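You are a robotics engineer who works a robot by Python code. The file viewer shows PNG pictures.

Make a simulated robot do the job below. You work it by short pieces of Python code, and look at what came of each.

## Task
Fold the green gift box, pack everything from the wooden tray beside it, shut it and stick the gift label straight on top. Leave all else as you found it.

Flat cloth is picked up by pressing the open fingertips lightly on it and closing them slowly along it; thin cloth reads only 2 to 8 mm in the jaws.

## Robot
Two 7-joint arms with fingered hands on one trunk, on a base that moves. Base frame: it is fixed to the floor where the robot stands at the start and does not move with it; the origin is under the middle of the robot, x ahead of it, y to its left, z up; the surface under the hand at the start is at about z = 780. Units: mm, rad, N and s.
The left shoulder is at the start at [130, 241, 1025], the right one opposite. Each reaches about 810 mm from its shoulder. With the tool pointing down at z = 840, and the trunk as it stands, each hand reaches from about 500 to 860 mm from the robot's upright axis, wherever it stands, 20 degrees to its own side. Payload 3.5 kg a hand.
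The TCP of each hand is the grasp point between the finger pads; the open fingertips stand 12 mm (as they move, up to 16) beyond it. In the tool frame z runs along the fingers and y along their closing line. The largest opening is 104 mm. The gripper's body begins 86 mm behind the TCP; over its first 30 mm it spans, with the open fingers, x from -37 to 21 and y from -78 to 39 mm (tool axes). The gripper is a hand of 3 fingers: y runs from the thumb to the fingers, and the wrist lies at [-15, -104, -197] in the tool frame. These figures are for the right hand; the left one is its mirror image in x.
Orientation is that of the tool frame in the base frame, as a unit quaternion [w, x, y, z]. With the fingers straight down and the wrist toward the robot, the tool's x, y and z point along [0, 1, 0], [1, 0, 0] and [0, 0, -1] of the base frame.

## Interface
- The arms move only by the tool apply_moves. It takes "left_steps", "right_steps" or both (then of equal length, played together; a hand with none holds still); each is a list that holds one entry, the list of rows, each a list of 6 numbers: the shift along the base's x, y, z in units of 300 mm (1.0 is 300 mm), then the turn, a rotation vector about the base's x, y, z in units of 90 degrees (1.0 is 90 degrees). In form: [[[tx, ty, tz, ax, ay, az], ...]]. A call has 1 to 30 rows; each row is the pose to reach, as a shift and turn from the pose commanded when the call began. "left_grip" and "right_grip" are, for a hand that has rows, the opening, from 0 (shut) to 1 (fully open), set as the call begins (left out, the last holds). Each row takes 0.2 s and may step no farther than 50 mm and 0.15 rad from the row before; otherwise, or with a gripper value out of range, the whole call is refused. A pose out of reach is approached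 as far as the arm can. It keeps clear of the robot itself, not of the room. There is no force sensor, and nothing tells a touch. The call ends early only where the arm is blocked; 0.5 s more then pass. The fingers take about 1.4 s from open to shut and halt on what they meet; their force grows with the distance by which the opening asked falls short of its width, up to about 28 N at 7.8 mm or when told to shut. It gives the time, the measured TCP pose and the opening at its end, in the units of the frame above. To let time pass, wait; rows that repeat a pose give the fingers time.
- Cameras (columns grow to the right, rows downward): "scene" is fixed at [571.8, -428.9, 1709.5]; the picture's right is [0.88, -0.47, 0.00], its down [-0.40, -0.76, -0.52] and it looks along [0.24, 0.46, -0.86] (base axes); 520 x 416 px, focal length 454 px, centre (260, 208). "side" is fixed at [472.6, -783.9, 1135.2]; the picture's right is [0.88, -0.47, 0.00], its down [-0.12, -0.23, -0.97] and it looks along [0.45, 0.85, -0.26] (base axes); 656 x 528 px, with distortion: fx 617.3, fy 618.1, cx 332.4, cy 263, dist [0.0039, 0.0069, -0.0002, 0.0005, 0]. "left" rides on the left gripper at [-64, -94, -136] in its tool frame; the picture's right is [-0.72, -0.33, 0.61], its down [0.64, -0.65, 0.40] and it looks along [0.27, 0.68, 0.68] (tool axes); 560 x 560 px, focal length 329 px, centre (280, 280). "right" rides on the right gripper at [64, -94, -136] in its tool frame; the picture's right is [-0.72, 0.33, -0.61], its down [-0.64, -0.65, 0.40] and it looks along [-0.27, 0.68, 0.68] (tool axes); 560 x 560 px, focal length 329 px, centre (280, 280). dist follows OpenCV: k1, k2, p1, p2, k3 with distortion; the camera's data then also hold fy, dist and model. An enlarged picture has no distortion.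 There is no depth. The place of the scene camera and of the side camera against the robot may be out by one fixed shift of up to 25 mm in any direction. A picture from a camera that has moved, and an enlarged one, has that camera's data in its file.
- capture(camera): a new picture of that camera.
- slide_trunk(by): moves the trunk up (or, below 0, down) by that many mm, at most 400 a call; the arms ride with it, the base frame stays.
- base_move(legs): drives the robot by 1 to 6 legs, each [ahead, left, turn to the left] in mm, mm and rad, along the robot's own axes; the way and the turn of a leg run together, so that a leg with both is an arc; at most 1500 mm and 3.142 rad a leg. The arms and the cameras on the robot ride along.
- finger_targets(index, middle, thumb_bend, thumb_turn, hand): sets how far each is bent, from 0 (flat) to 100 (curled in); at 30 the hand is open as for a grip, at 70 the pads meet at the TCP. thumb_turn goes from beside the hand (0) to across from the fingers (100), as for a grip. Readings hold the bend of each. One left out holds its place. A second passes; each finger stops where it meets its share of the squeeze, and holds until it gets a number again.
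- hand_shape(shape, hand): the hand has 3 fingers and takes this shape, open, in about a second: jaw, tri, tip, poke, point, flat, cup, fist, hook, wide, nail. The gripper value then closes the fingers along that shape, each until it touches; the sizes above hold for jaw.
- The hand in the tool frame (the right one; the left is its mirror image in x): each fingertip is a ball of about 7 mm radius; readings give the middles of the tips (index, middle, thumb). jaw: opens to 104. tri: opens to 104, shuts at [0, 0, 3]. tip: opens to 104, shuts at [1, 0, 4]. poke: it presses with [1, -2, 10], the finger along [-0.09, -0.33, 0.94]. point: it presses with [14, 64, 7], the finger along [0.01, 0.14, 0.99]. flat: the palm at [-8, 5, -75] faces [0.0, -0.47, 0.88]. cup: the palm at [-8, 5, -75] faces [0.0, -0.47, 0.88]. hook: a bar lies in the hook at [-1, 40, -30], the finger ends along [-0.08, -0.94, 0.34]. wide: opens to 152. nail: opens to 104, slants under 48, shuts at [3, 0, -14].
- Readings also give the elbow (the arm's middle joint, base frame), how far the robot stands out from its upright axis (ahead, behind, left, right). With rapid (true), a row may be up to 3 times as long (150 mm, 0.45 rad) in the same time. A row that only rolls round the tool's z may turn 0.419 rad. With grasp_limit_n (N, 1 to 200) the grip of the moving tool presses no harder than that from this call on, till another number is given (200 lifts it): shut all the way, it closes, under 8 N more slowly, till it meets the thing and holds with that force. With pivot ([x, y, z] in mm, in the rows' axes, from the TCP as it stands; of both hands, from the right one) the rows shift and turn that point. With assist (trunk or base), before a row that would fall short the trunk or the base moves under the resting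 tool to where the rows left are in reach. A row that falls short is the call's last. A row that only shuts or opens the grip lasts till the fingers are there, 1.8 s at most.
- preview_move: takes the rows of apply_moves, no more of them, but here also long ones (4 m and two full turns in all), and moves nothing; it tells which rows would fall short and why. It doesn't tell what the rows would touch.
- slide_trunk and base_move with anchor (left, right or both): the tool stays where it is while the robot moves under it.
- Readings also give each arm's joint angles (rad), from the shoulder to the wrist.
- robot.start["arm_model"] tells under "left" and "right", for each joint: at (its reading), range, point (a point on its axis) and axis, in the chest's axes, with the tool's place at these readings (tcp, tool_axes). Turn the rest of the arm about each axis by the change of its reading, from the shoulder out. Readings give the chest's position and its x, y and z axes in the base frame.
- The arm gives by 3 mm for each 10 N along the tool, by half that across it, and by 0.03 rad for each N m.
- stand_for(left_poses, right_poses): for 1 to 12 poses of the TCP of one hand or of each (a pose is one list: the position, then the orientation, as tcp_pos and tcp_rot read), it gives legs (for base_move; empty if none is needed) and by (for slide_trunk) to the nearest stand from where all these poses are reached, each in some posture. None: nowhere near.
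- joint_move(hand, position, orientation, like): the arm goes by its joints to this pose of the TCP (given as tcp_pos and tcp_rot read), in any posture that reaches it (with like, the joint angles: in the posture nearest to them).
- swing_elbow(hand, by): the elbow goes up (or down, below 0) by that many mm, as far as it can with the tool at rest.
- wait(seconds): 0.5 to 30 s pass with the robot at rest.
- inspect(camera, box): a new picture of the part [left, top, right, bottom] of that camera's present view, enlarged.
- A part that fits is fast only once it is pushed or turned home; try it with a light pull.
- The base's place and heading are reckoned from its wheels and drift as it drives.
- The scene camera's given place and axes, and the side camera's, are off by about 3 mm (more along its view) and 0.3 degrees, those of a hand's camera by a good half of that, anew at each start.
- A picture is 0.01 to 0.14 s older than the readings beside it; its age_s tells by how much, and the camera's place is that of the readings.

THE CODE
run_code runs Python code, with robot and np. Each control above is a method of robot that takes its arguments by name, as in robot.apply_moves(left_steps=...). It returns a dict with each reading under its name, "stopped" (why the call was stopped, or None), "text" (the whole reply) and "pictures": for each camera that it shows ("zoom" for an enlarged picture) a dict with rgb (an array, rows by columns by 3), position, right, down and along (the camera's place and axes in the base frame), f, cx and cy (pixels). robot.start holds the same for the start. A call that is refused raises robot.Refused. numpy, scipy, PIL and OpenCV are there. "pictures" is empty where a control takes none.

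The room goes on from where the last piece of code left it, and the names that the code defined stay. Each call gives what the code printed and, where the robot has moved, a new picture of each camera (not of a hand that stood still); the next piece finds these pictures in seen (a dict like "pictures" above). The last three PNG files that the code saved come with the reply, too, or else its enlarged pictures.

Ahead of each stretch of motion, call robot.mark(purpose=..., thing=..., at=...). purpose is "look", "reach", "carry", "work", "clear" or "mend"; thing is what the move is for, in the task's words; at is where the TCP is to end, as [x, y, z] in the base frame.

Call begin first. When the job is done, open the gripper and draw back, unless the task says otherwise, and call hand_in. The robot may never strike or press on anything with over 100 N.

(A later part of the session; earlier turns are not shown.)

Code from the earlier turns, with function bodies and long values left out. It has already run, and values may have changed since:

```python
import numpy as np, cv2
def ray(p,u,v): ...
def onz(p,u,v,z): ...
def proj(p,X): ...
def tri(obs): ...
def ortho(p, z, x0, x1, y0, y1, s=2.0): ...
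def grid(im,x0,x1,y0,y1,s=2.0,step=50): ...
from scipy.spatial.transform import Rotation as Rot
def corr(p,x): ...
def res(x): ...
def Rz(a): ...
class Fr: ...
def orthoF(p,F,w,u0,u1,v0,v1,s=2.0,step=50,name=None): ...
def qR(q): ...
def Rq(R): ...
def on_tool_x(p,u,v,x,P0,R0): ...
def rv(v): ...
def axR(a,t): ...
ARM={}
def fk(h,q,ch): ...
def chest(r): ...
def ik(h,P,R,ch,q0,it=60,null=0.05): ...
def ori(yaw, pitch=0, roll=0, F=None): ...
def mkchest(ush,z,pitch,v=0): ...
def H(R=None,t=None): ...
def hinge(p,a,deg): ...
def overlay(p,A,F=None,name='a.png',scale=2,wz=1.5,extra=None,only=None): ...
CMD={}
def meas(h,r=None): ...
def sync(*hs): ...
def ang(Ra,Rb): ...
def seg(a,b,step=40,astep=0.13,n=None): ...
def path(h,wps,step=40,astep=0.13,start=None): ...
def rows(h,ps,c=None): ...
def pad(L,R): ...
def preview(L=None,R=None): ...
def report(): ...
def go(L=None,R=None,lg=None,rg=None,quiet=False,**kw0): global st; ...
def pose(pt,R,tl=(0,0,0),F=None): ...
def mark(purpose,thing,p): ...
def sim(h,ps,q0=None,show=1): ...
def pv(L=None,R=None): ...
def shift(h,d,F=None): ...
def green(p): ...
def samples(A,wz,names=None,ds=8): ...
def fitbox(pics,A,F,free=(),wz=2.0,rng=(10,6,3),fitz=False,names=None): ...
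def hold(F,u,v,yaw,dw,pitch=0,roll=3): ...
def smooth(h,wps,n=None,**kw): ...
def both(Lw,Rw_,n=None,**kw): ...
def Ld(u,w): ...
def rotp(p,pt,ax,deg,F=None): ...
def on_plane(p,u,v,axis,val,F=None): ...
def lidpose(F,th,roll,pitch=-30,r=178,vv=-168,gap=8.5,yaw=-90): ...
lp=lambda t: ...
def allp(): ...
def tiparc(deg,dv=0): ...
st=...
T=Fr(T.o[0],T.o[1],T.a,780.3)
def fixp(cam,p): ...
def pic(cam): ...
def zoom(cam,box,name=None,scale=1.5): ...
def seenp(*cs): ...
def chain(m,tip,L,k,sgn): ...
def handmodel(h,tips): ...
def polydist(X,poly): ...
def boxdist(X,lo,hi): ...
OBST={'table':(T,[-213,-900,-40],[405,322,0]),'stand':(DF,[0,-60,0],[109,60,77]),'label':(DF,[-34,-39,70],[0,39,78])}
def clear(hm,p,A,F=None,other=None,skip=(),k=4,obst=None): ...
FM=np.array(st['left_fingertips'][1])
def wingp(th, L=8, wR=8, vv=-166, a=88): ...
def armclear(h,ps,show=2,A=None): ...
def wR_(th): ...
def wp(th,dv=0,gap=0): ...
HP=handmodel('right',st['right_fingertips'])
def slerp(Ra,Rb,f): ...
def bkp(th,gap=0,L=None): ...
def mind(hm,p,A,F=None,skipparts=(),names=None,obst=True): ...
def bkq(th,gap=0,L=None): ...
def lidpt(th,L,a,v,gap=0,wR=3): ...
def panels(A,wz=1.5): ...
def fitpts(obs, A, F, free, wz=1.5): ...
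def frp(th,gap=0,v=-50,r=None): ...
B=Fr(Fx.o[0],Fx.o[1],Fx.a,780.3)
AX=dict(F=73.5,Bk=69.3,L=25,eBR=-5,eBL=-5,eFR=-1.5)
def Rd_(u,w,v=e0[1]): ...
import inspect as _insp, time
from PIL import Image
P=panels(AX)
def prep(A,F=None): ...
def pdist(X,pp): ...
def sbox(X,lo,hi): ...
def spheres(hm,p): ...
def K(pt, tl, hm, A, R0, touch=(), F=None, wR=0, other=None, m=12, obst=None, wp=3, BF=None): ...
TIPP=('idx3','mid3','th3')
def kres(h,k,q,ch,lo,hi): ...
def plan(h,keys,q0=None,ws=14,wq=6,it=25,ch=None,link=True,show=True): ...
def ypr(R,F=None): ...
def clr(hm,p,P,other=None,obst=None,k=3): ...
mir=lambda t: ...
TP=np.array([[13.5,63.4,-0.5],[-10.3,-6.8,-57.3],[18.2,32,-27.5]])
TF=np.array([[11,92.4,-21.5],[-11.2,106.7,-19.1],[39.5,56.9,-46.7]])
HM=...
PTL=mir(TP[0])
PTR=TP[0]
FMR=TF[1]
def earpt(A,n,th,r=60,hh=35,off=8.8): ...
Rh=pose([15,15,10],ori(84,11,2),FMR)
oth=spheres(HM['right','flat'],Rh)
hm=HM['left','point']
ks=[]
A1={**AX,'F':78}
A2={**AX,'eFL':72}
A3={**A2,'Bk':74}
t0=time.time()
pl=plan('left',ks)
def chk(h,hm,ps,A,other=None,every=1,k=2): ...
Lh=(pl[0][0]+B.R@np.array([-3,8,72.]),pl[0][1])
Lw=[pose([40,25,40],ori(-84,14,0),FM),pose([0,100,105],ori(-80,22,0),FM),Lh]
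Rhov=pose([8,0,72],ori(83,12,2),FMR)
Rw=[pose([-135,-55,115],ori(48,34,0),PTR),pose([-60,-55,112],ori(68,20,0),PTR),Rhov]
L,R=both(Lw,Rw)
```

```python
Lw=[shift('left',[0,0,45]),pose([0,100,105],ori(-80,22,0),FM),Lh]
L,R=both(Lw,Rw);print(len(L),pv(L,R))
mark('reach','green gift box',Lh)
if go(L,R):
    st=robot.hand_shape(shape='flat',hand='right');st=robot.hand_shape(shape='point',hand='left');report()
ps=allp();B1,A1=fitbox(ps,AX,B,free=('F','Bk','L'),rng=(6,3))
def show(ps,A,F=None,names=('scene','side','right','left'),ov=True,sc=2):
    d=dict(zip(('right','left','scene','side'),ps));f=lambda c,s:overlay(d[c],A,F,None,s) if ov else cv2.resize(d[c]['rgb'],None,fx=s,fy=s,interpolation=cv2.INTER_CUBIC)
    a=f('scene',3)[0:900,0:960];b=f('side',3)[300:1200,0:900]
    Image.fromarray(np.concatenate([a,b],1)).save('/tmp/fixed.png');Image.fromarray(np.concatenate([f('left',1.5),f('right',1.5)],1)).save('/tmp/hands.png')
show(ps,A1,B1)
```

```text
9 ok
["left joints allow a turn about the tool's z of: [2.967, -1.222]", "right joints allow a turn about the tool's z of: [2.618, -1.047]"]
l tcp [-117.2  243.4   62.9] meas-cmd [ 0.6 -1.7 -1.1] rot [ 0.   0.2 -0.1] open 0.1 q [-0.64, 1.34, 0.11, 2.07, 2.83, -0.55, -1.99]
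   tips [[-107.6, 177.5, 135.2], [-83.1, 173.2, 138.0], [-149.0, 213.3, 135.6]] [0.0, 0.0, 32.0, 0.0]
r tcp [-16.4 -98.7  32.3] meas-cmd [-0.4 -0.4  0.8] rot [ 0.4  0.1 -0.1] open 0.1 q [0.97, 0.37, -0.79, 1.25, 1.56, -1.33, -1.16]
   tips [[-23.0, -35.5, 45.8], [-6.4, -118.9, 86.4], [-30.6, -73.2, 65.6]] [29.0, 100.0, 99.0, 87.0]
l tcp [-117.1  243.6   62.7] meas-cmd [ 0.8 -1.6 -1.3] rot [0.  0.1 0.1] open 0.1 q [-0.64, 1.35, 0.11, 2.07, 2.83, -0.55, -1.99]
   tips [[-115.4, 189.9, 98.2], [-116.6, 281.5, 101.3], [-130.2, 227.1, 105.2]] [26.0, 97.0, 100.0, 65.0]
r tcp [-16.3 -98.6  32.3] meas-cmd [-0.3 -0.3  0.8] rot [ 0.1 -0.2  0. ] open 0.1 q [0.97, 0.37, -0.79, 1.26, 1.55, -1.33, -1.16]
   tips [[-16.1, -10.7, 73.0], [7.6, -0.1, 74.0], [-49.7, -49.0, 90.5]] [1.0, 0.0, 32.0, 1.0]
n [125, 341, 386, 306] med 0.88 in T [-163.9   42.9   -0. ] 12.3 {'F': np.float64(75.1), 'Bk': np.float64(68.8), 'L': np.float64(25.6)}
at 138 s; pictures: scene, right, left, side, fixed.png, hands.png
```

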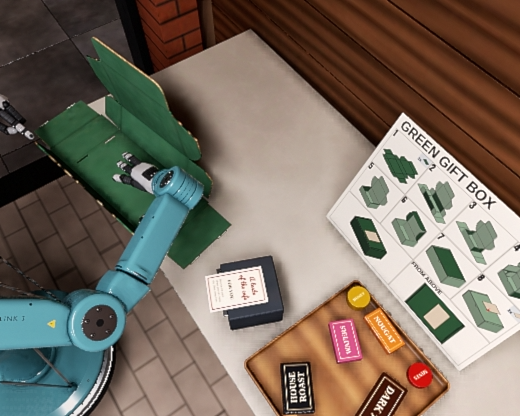

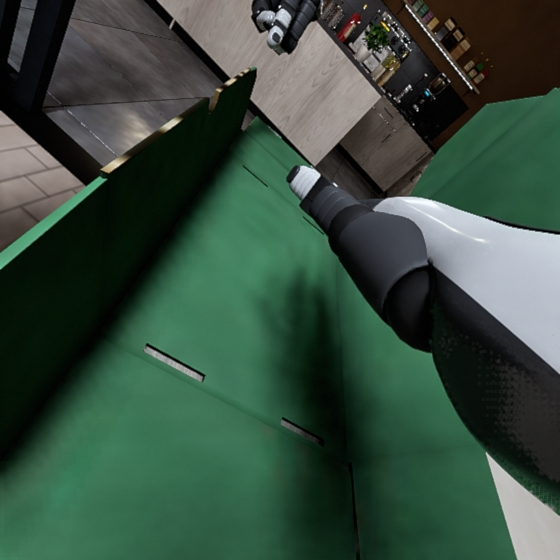

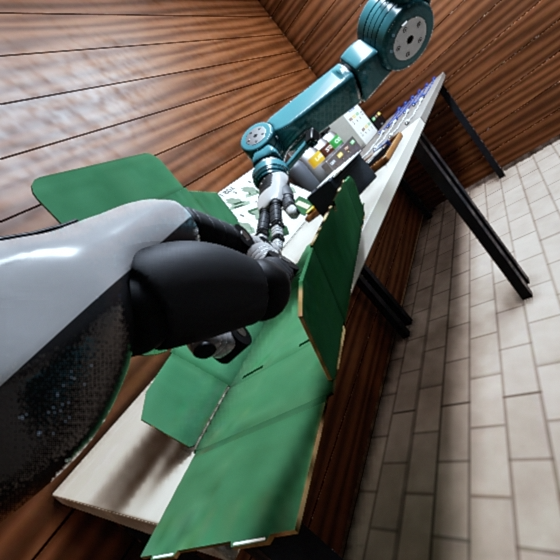

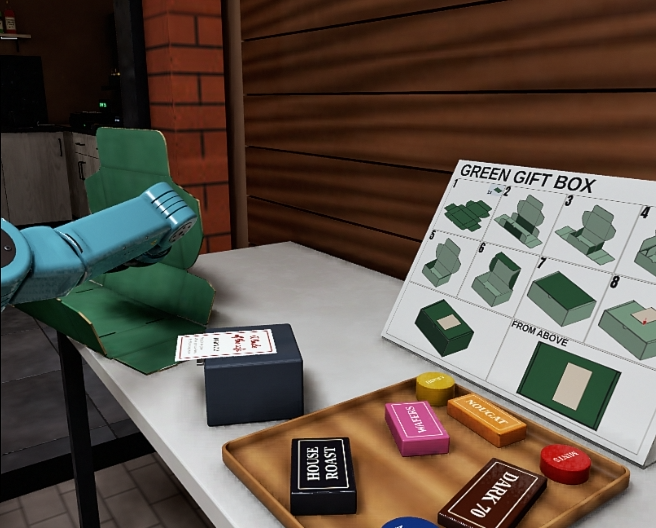

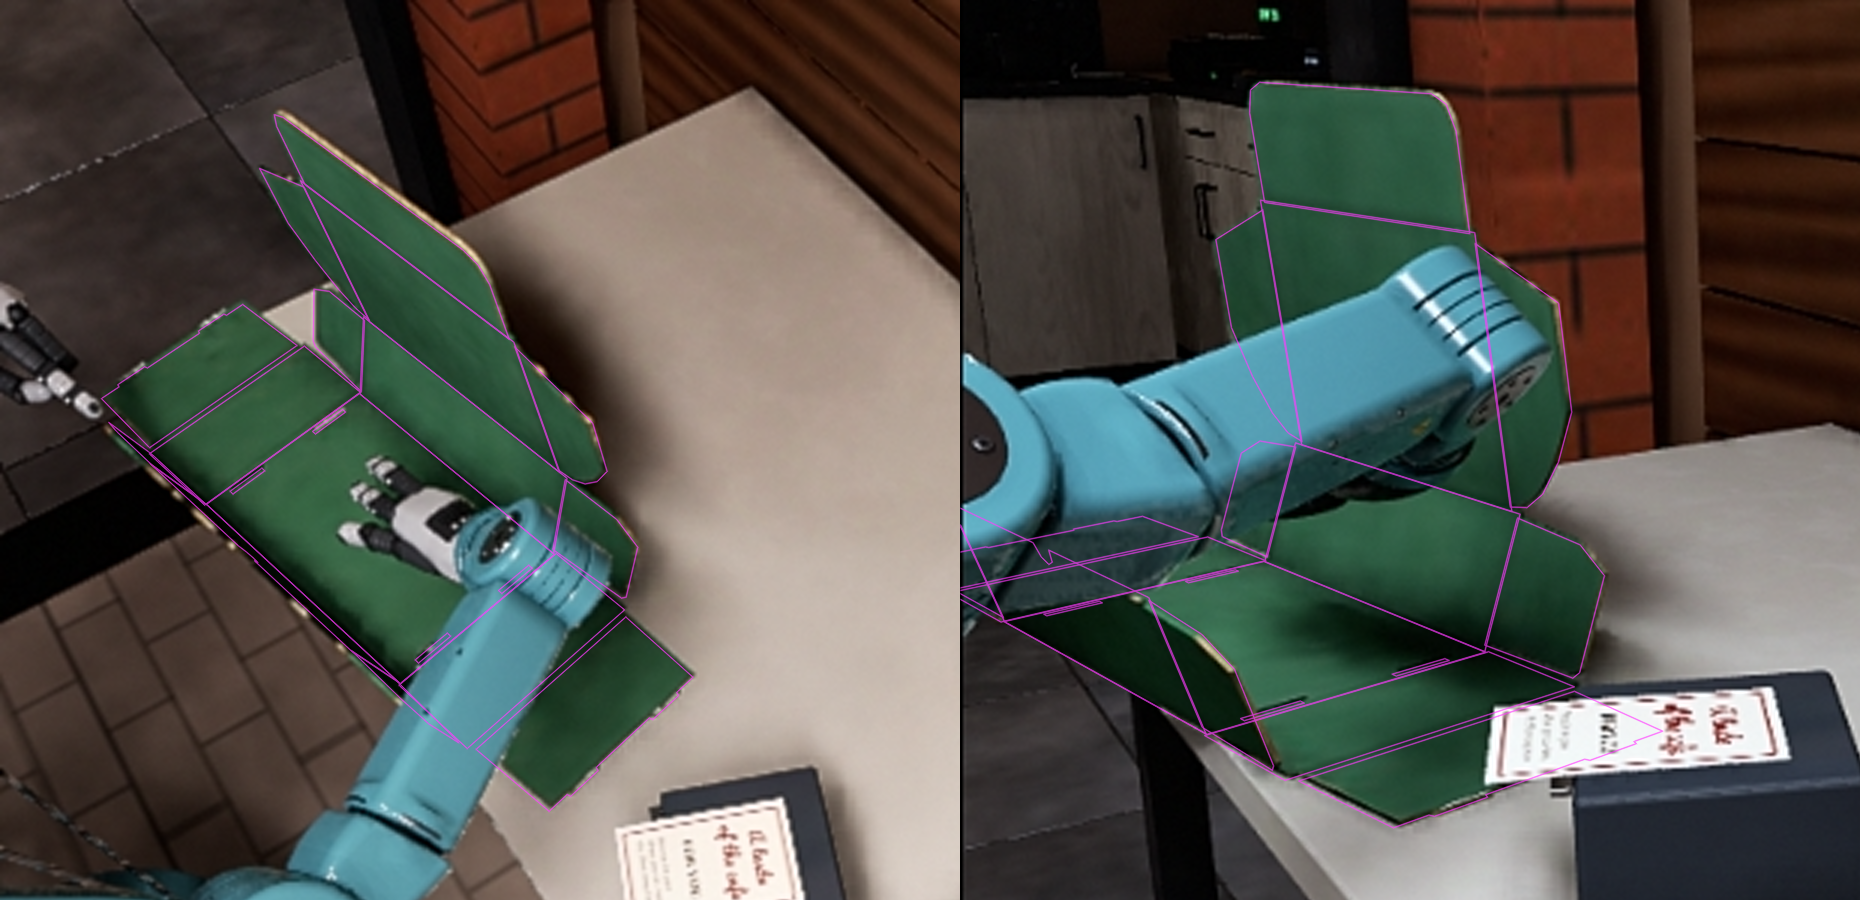

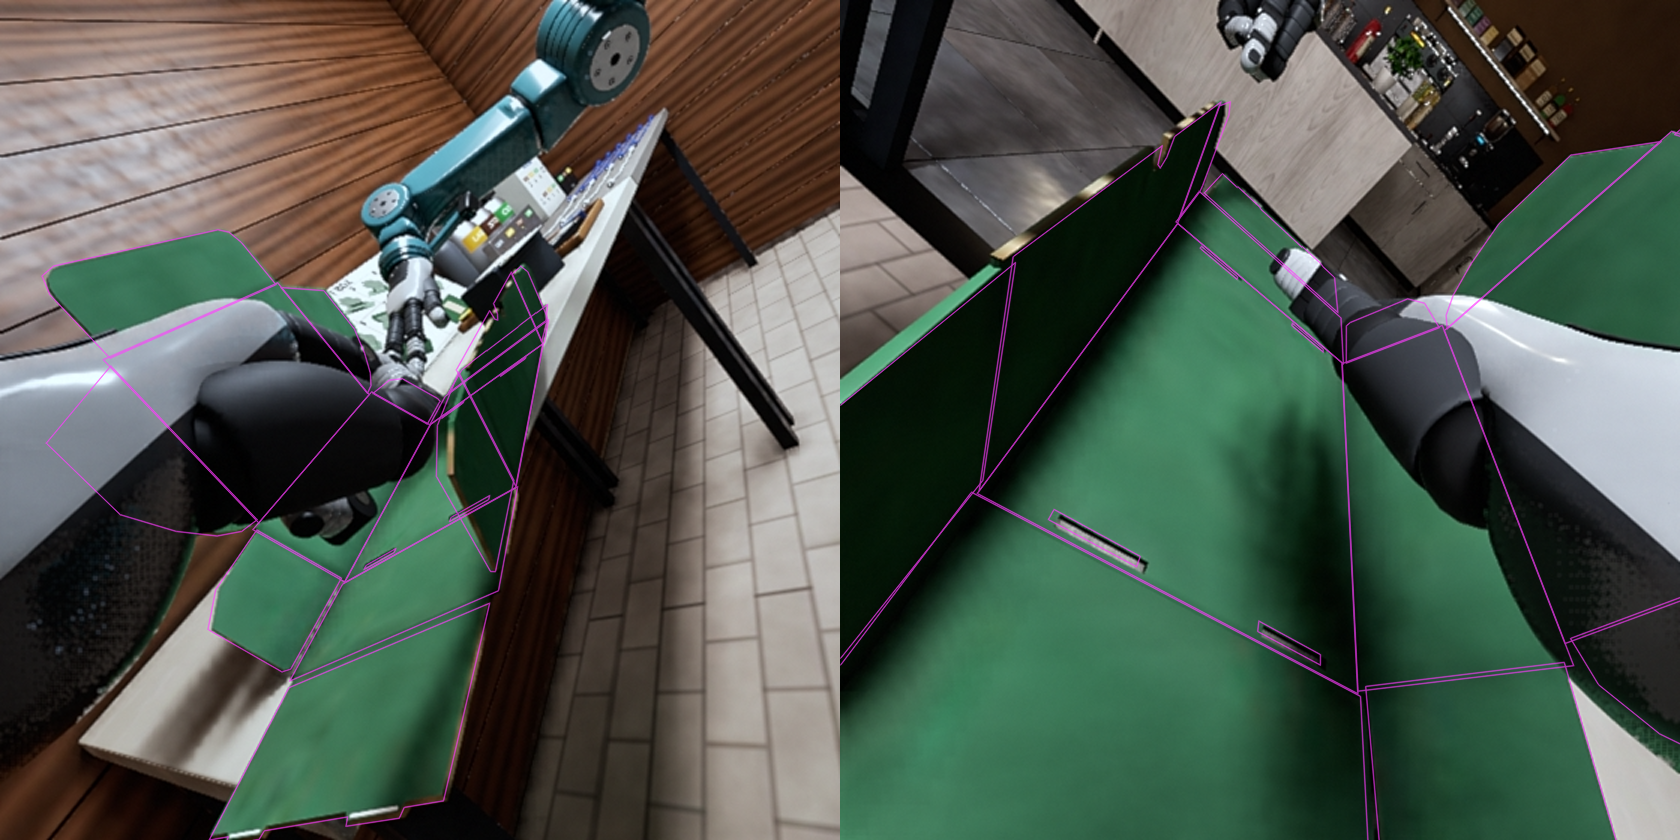

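```python
B1,A1=fitbox(ps,{**A1,'eFL':-5},B1,free=('F','Bk','L','eFL','eBL','eFR','eBR'),rng=(8,5,3))
B=Fr(B1.o[0],B1.o[1],B1.a,780.3);AX={k:float(v) for k,v in A1.items()}
print(st['left_fingertips'],st['right_fingertips'])
HM['left','point']=handmodel('left',st['left_fingertips']);PTL=np.array(st['left_fingertips'][0])
Rh=pose([18,12,10],ori(84,11,2),FMR);oth=spheres(HM['right','flat'],Rh)
hm=HM['left','point'];ks=[]
A1={**AX,'F':79}
ks.append(K(earpt(AX,'eFL',AX['eFL'],60,35,20),PTL,hm,AX,ori(-70,36,0),other=oth))
for th in(0,35,70,105,138): ks.append(K(earpt(A1,'eFL',th),PTL,hm,{**A1,'eFL':th},ori(-65,38,-10),('eFL',),other=oth))
A2={**AX,'eFL':72}
ks.append(K([25,160,50],PTL,hm,A2,ori(-60,30,-30),other=oth))
ks.append(K([90,222,42],PTL,hm,A2,ori(-55,25,-35),other=oth))
ks.append(K(earpt(AX,'eBL',-5,62,35,18),PTL,hm,A2,ori(-50,20,-40),other=oth))
A3={**A2,'Bk':74}
for th in(0,35,70,105,138): ks.append(K(earpt(A3,'eBL',th),PTL,hm,{**A3,'eBL':th},ori(-55,20,-45),('eBL',),other=oth))
pl=plan('left',ks)
def arc(fn,tl,Rs,xs,step):
    # fn(x): point in B; Rs: orientations at xs
    n=int(np.ceil(abs(xs[-1]-xs[0])/step));out=[]
    for x in np.linspace(xs[0],xs[-1],n+1):
        f=np.interp(x*np.sign(xs[-1]-xs[0]),np.array(xs)*np.sign(xs[-1]-xs[0]),np.arange(len(xs)));i=min(int(f),len(xs)-2)
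        out.append(pose(fn(x),slerp(Rs[i],Rs[i+1],f-i),tl))
    return out
La=seg(CMD['left'],pl[0],n=4)+[pl[0]]
Lb=arc(lambda t:earpt(A1,'eFL',t),PTL,[p[1] for p in pl[1:6]],[0,35,70,105,138],17.5)
Ra=[pose([13,7,38],ori(84,11.5,2),FMR),pose([18,12,16],ori(84,11,2),FMR),pose([18,12,6],ori(84,10.3,2),FMR),pose([18,12,-4.5],ori(84,9,2),FMR)]
print(pv(La[:4]+Lb,Ra));chk('left',hm,La,AX)
```

```text
n [144, 350, 397, 306] med 0.94 in T [-164.1   44.6   -0. ] 12.27 {'F': np.float64(74.6), 'Bk': np.float64(68.6), 'L': np.float64(25.8), 'eFL': np.float64(-3.7), 'eBL': np.float64(-1.8), 'eFR': np.float64(-2.8), 'eBR': np.float64(-6.5)}
[[-14.2, 62.8, 0.6], [9.5, -8.0, -52.7], [-18.5, 33.8, -27.6]] [[11.1, 93.9, -21.2], [-11.2, 107.2, -20.0], [40.6, 56.4, -46.2]]
0 [-114.  183.   29.] ypr [-64, 38, -7] e0 [-0.4  0.8  0.   1.9  2.3 -0.8 -1.7] eFL/idx2:9 iL/mid1:29 oL/idx3:32
1 [-97. 185.  34.] ypr [-62, 39, -8] e0 [-0.4  0.7  0.1  1.8  2.2 -0.9 -1.6] eFL/idx2:-0 iL/mid2:21 oL/idx3:27
2 [-61. 179.  41.] ypr [-62, 38, -13] e0 [-0.2  0.7  0.1  1.8  2.1 -0.9 -1.4] eFL/idx3:-0 iL/mid2:12 oL/idx3:31
3 [-36. 153.  46.] ypr [-61, 36, -17] e0 [-0.   0.7 -0.   1.7  2.  -1.  -1.3] eFL/idx3:-0 iL/mid2:17 oL/mid2:25
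4 [-29. 117.  47.] ypr [-61, 35, -22] e0 [ 0.1  0.6 -0.1  1.7  1.9 -1.1 -1.1] eFL/idx3:-0 oL/mid2:18 iL/mid2:22
5 [-42.  86.  45.] ypr [-61, 33, -27] e0 [ 0.1  0.5 -0.1  1.7  1.8 -1.1 -1. ] eFL/idx3:-0 F/th2:13 oL/mid2:15
6 [ 25. 160.  50.] ypr [-59, 28, -30] e0 [ 0.3  0.6 -0.   1.3  1.8 -1.3 -1. ] iL/mid2:24 table/mid2:27 oL/mid1:33
7 [ 90. 222.  42.] ypr [-55, 23, -32] e0 [ 0.7  0.6 -0.1  0.9  1.8 -1.5 -1.1] eBL/idx3:12 iL/mid2:24 table/mid1:33
8 [116. 185.  26.] ypr [-55, 19, -36] e0 [ 0.9  0.5 -0.1  0.6  1.6 -1.5 -1.2] eBL/idx2:9 table/mid2:11 iL/mid2:26
9 [100. 185.  33.] ypr [-56, 19, -40] e0 [ 0.9  0.5 -0.1  0.5  1.6 -1.6 -1.2] eBL/idx3:0 table/mid2:15 iL/mid2:19
10 [ 65. 179.  43.] ypr [-60, 21, -43] e0 [ 0.8  0.5 -0.1  0.6  1.6 -1.7 -1.1] eBL/idx3:-0 iL/mid2:16 table/mid2:19
11 [ 40. 153.  50.] ypr [-64, 23, -46] e0 [ 0.8  0.4 -0.   0.7  1.6 -1.8 -1.1] eBL/idx3:0 iL/mid2:19 table/mid2:22
12 [ 33. 117.  52.] ypr [-65, 25, -47] e0 [ 0.8  0.4 -0.   0.8  1.6 -1.8 -1.1] eBL/idx3:-0 oL/mid2:18 table/mid2:21
13 [46. 86. 48.] ypr [-64, 25, -47] e0 [ 0.8  0.3 -0.   0.7  1.6 -1.7 -1.1] eBL/idx3:-0 wL/mid1:12 Bk/mid1:14
ok
  l 0 [-112.  236.   45.] eFL/idx3:4 F/idx3:49
  l 1 [-116.  235.   27.] eFL/idx3:-1 F/idx3:50
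  l 2 [-119.  234.    8.] eFL/idx2:3 iL/mid2:40
  l 3 [-122.  233.  -11.] eFL/idx2:9 iL/mid1:29
  l 4 [-122.  233.  -11.] eFL/idx2:9 iL/mid1:29
at 138 s; pictures: scene, side
```

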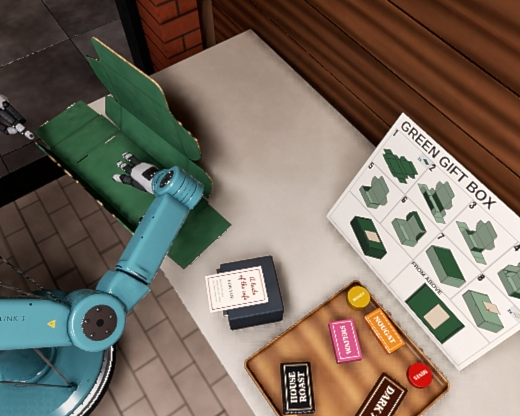

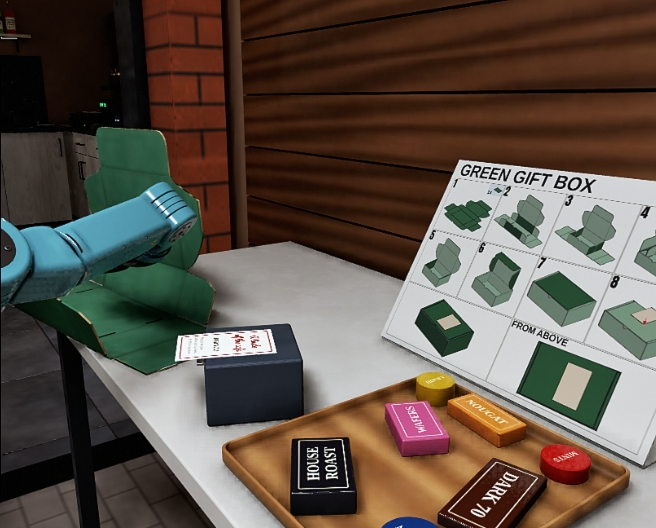

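```python
La=[pose([-124,189,86],pl[0][1],PTL),pose([-130,187,64],pl[0][1],PTL),pose([-126,185,44],pl[0][1],PTL),pose([-116,184,31],pl[0][1],PTL)]
La[0]=(La[0][0],slerp(CMD['left'][1],pl[0][1],.4));La[0]=pose([-124,189,86],La[0][1],PTL)
chk('left',hm,La,AX)
mark('work','green gift box',Lb[-1])
go(La+Lb,Ra)
ps=allp();B1,A1=fitbox(ps,{**AX,'eFL':135},B,free=('F','eFL'),rng=(8,5,3));show(ps,A1,B1)
```

```text
l 0 [-128.  241.   49.] eFL/idx3:18 F/idx3:58
  l 1 [-138.  237.   24.] eFL/idx3:18 F/idx3:59
  l 2 [-134.  235.    4.] eFL/idx2:17 iL/mid1:48
  l 3 [-124.  234.   -9.] eFL/idx2:11 iL/mid1:32
["left joints allow a turn about the tool's z of: [2.443, -0.524]", "right joints allow a turn about the tool's z of: [2.793, -0.524]"]
l tcp [-56.1 135.9   5.4] meas-cmd [-1.1  0.3 -0.6] rot [-0.2  0.  -0.1] open 96.0 q [0.3, 0.89, -0.58, 1.67, 2.26, -0.76, -1.25]
   tips [[-42.7, 87.2, 46.0], [-40.7, 179.5, 41.1], [-55.5, 126.9, 49.3]] [28.0, 100.0, 99.0, 87.0]
r tcp [ -3.4 -87.1 -34.5] meas-cmd [1.1 1.5 5.2] rot [ 2.1 -0.9  0.2] open 0.1 q [0.94, 0.26, -0.83, 1.04, 1.52, -1.25, -1.33]
   tips [[-5.9, 2.7, 8.5], [17.5, 12.9, 6.7], [-38.1, -37.2, 22.6]] [0.0, 0.0, 70.0, 0.0]
n [117, 227, 418, 251] med 1.03 in T [-164.    44.8    0. ] 12.04 {'F': np.float64(72.7), 'eFL': np.float64(137.3)}
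at 141 s; pictures: scene, right, left, side, fixed.png, hands.png
```

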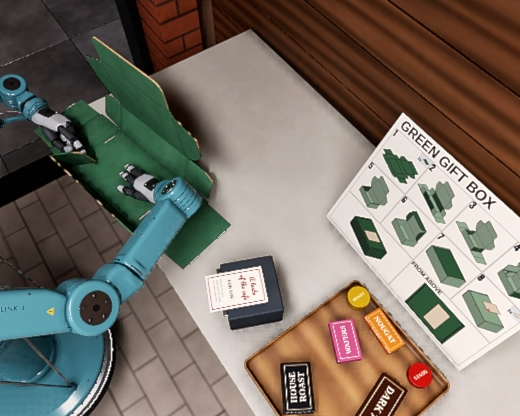

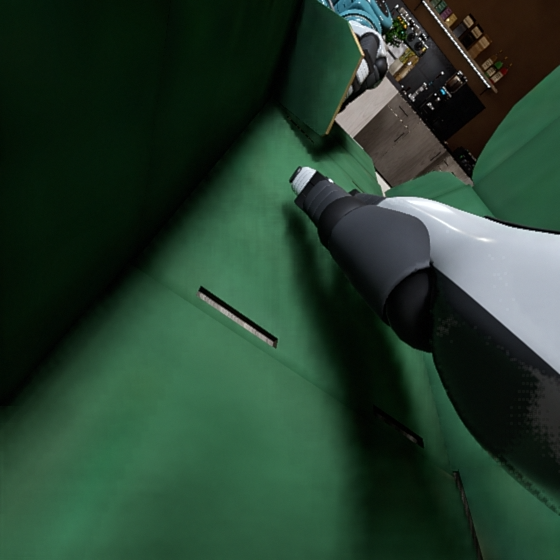

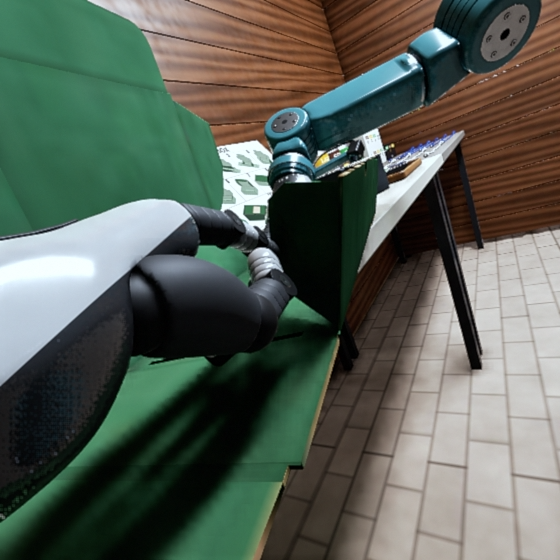

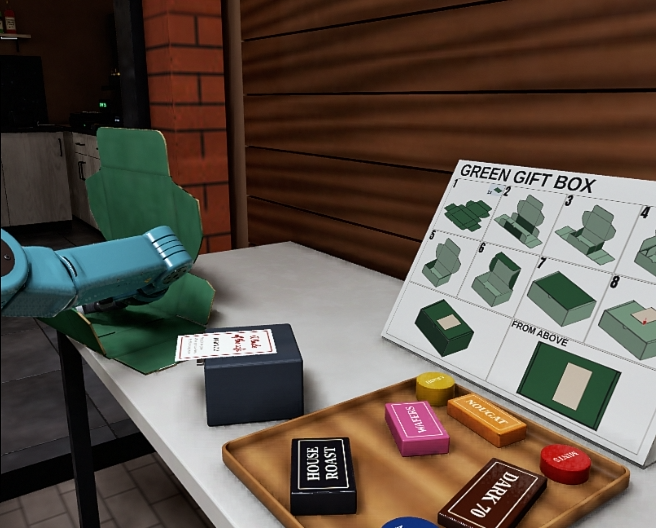

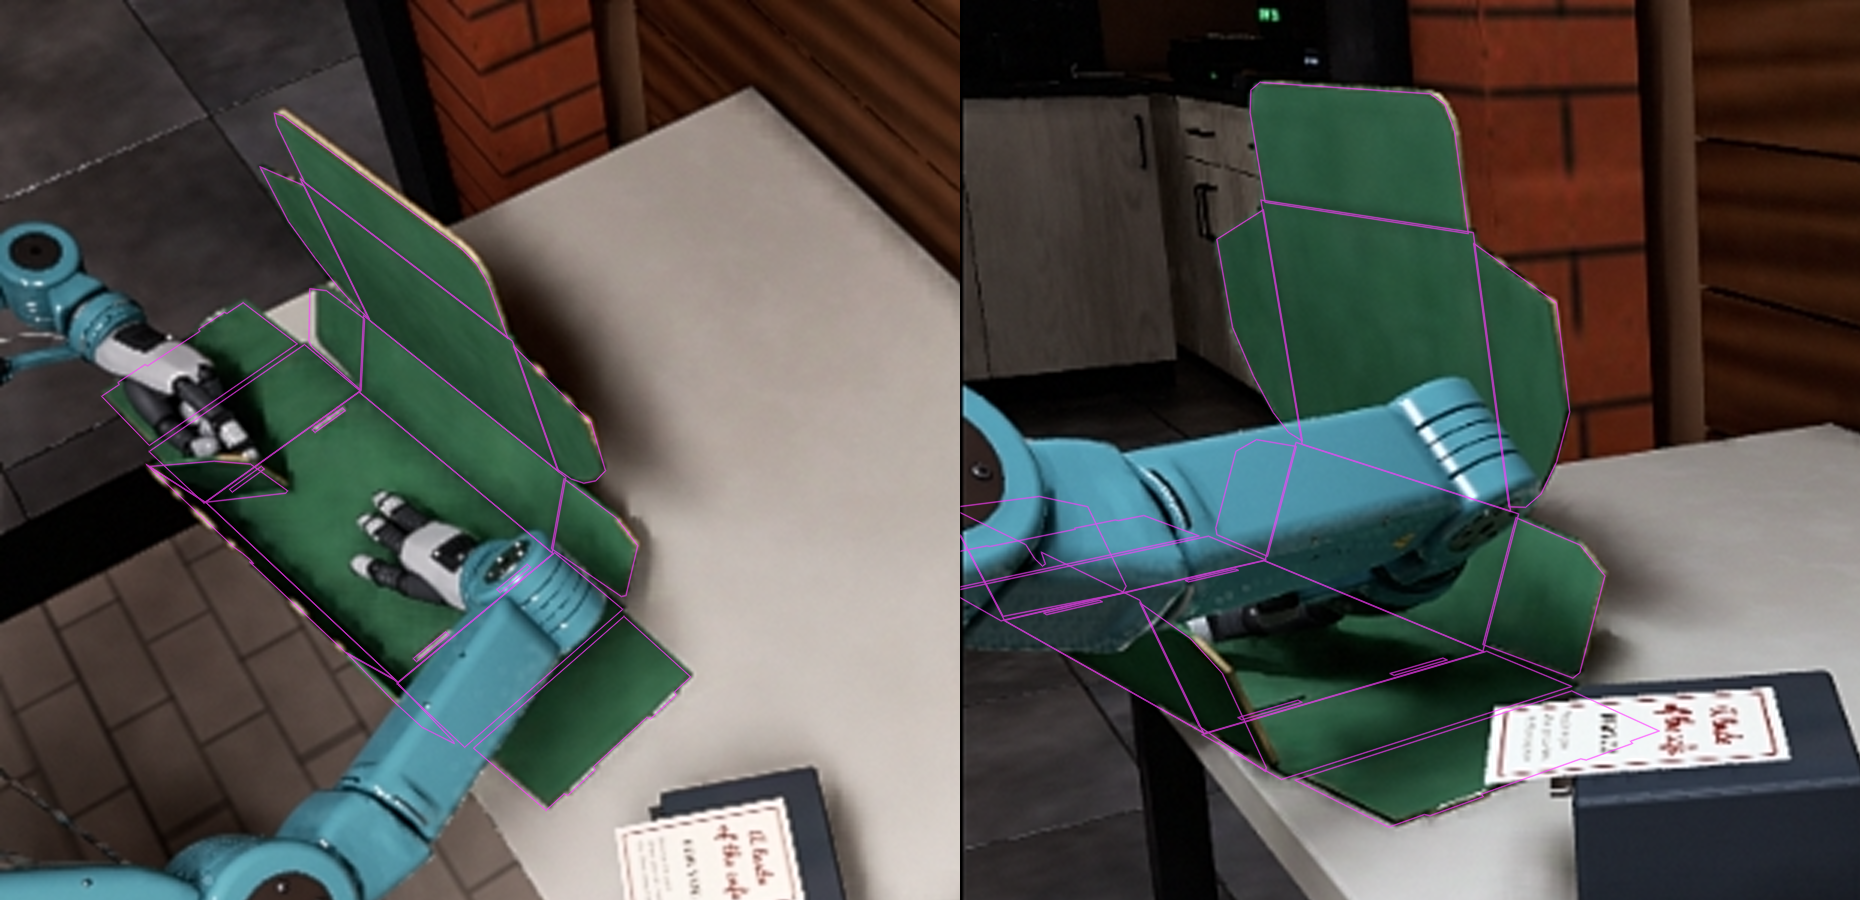

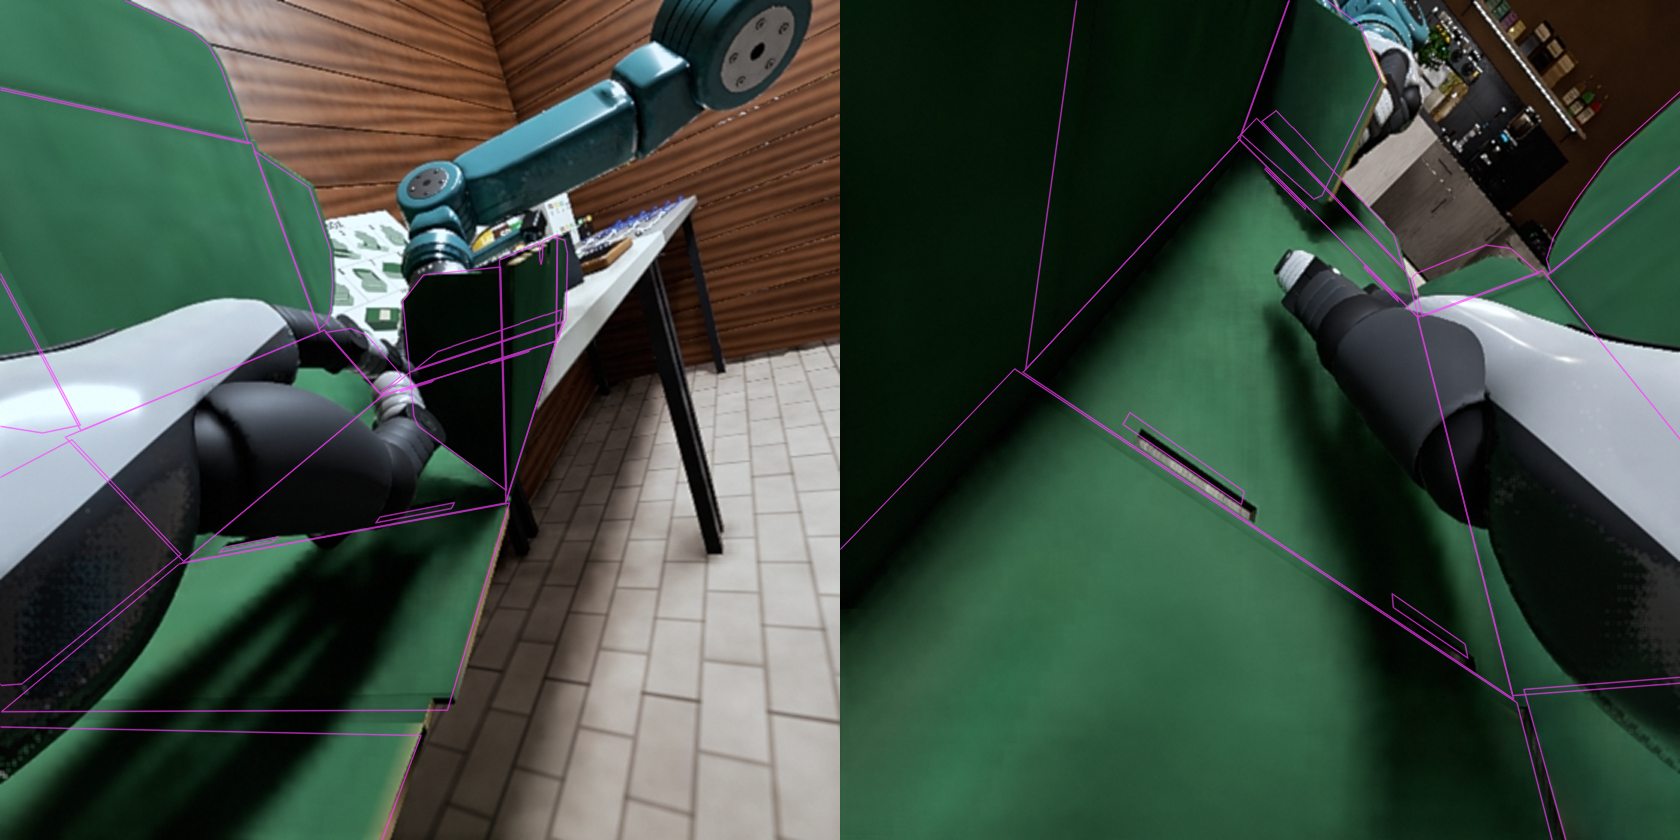

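```python
L=smooth('left',[pl[6],pose([88,224,44],pl[7][1],PTL),pose([116,216,32],slerp(pl[7][1],pl[8][1],.6),PTL),pl[8]],step=36,blend=0.2)
print(len(L));chk('left',hm,L,{**AX,'eFL':72})
```

```text
8
  l 0 [-42. 151.   8.] eFL/idx1:-9 oL/mid2:17
  l 1 [-20. 177.  11.] eFL/th3:6 oL/mid2:20
  l 2 [  2. 203.  14.] iL/mid2:23 eFL/idx3:25
  l 3 [ 24. 229.  14.] iL/mid2:24 table/mid2:27
  l 4 [ 47. 254.  14.] iL/mid2:23 eBL/idx3:24
  l 5 [ 73. 273.  11.] eBL/idx3:9 iL/mid2:24
  l 6 [ 93. 253.   1.] eBL/idx3:11 table/mid2:17
  l 7 [ 93. 238.  -2.] eBL/idx2:9 table/mid2:11
at 141 s; pictures: none, as the robot has not moved
```

```python
mark('reach','green gift box',L[-1]);go(L)
ps=allp();B1,A1=fitbox(ps,{**AX,'eFL':72},B,free=('F','eFL','Bk','L'),rng=(10,6,3));show(ps,A1,B1)
```

```text
["left joints allow a turn about the tool's z of: [0.0, -2.793]"]
l tcp [ 91.3 240.1  -2.1] meas-cmd [-1.6  1.9 -0.3] rot [-0.1  0.  -0. ] open 0.0 q [0.95, 0.65, -0.7, 0.58, 2.14, -1.39, -1.21]
   tips [[115.2, 186.9, 25.5], [113.8, 279.6, 34.5], [102.9, 225.5, 38.7]] [28.0, 100.0, 99.0, 87.0]
r tcp [ -2.5 -85.4 -32.9] meas-cmd [2.  3.2 6.8] rot [ 2.4 -1.   0. ] open 96.1 q [0.93, 0.26, -0.83, 1.04, 1.52, -1.25, -1.33]
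   tips [[-5.5, 5.1, 10.0], [18.9, 12.9, 7.6], [-37.2, -35.7, 24.5]] [0.0, 0.0, 70.0, 0.0]
n [126, 180, 392, 251] med 0.75 in T [-162.5   46.1    0. ] 12.07 {'F': np.float64(72.0), 'eFL': np.float64(67.2), 'Bk': np.float64(69.7), 'L': np.float64(24.7)}
at 143 s; pictures: scene, right, left, side, fixed.png, hands.png
```

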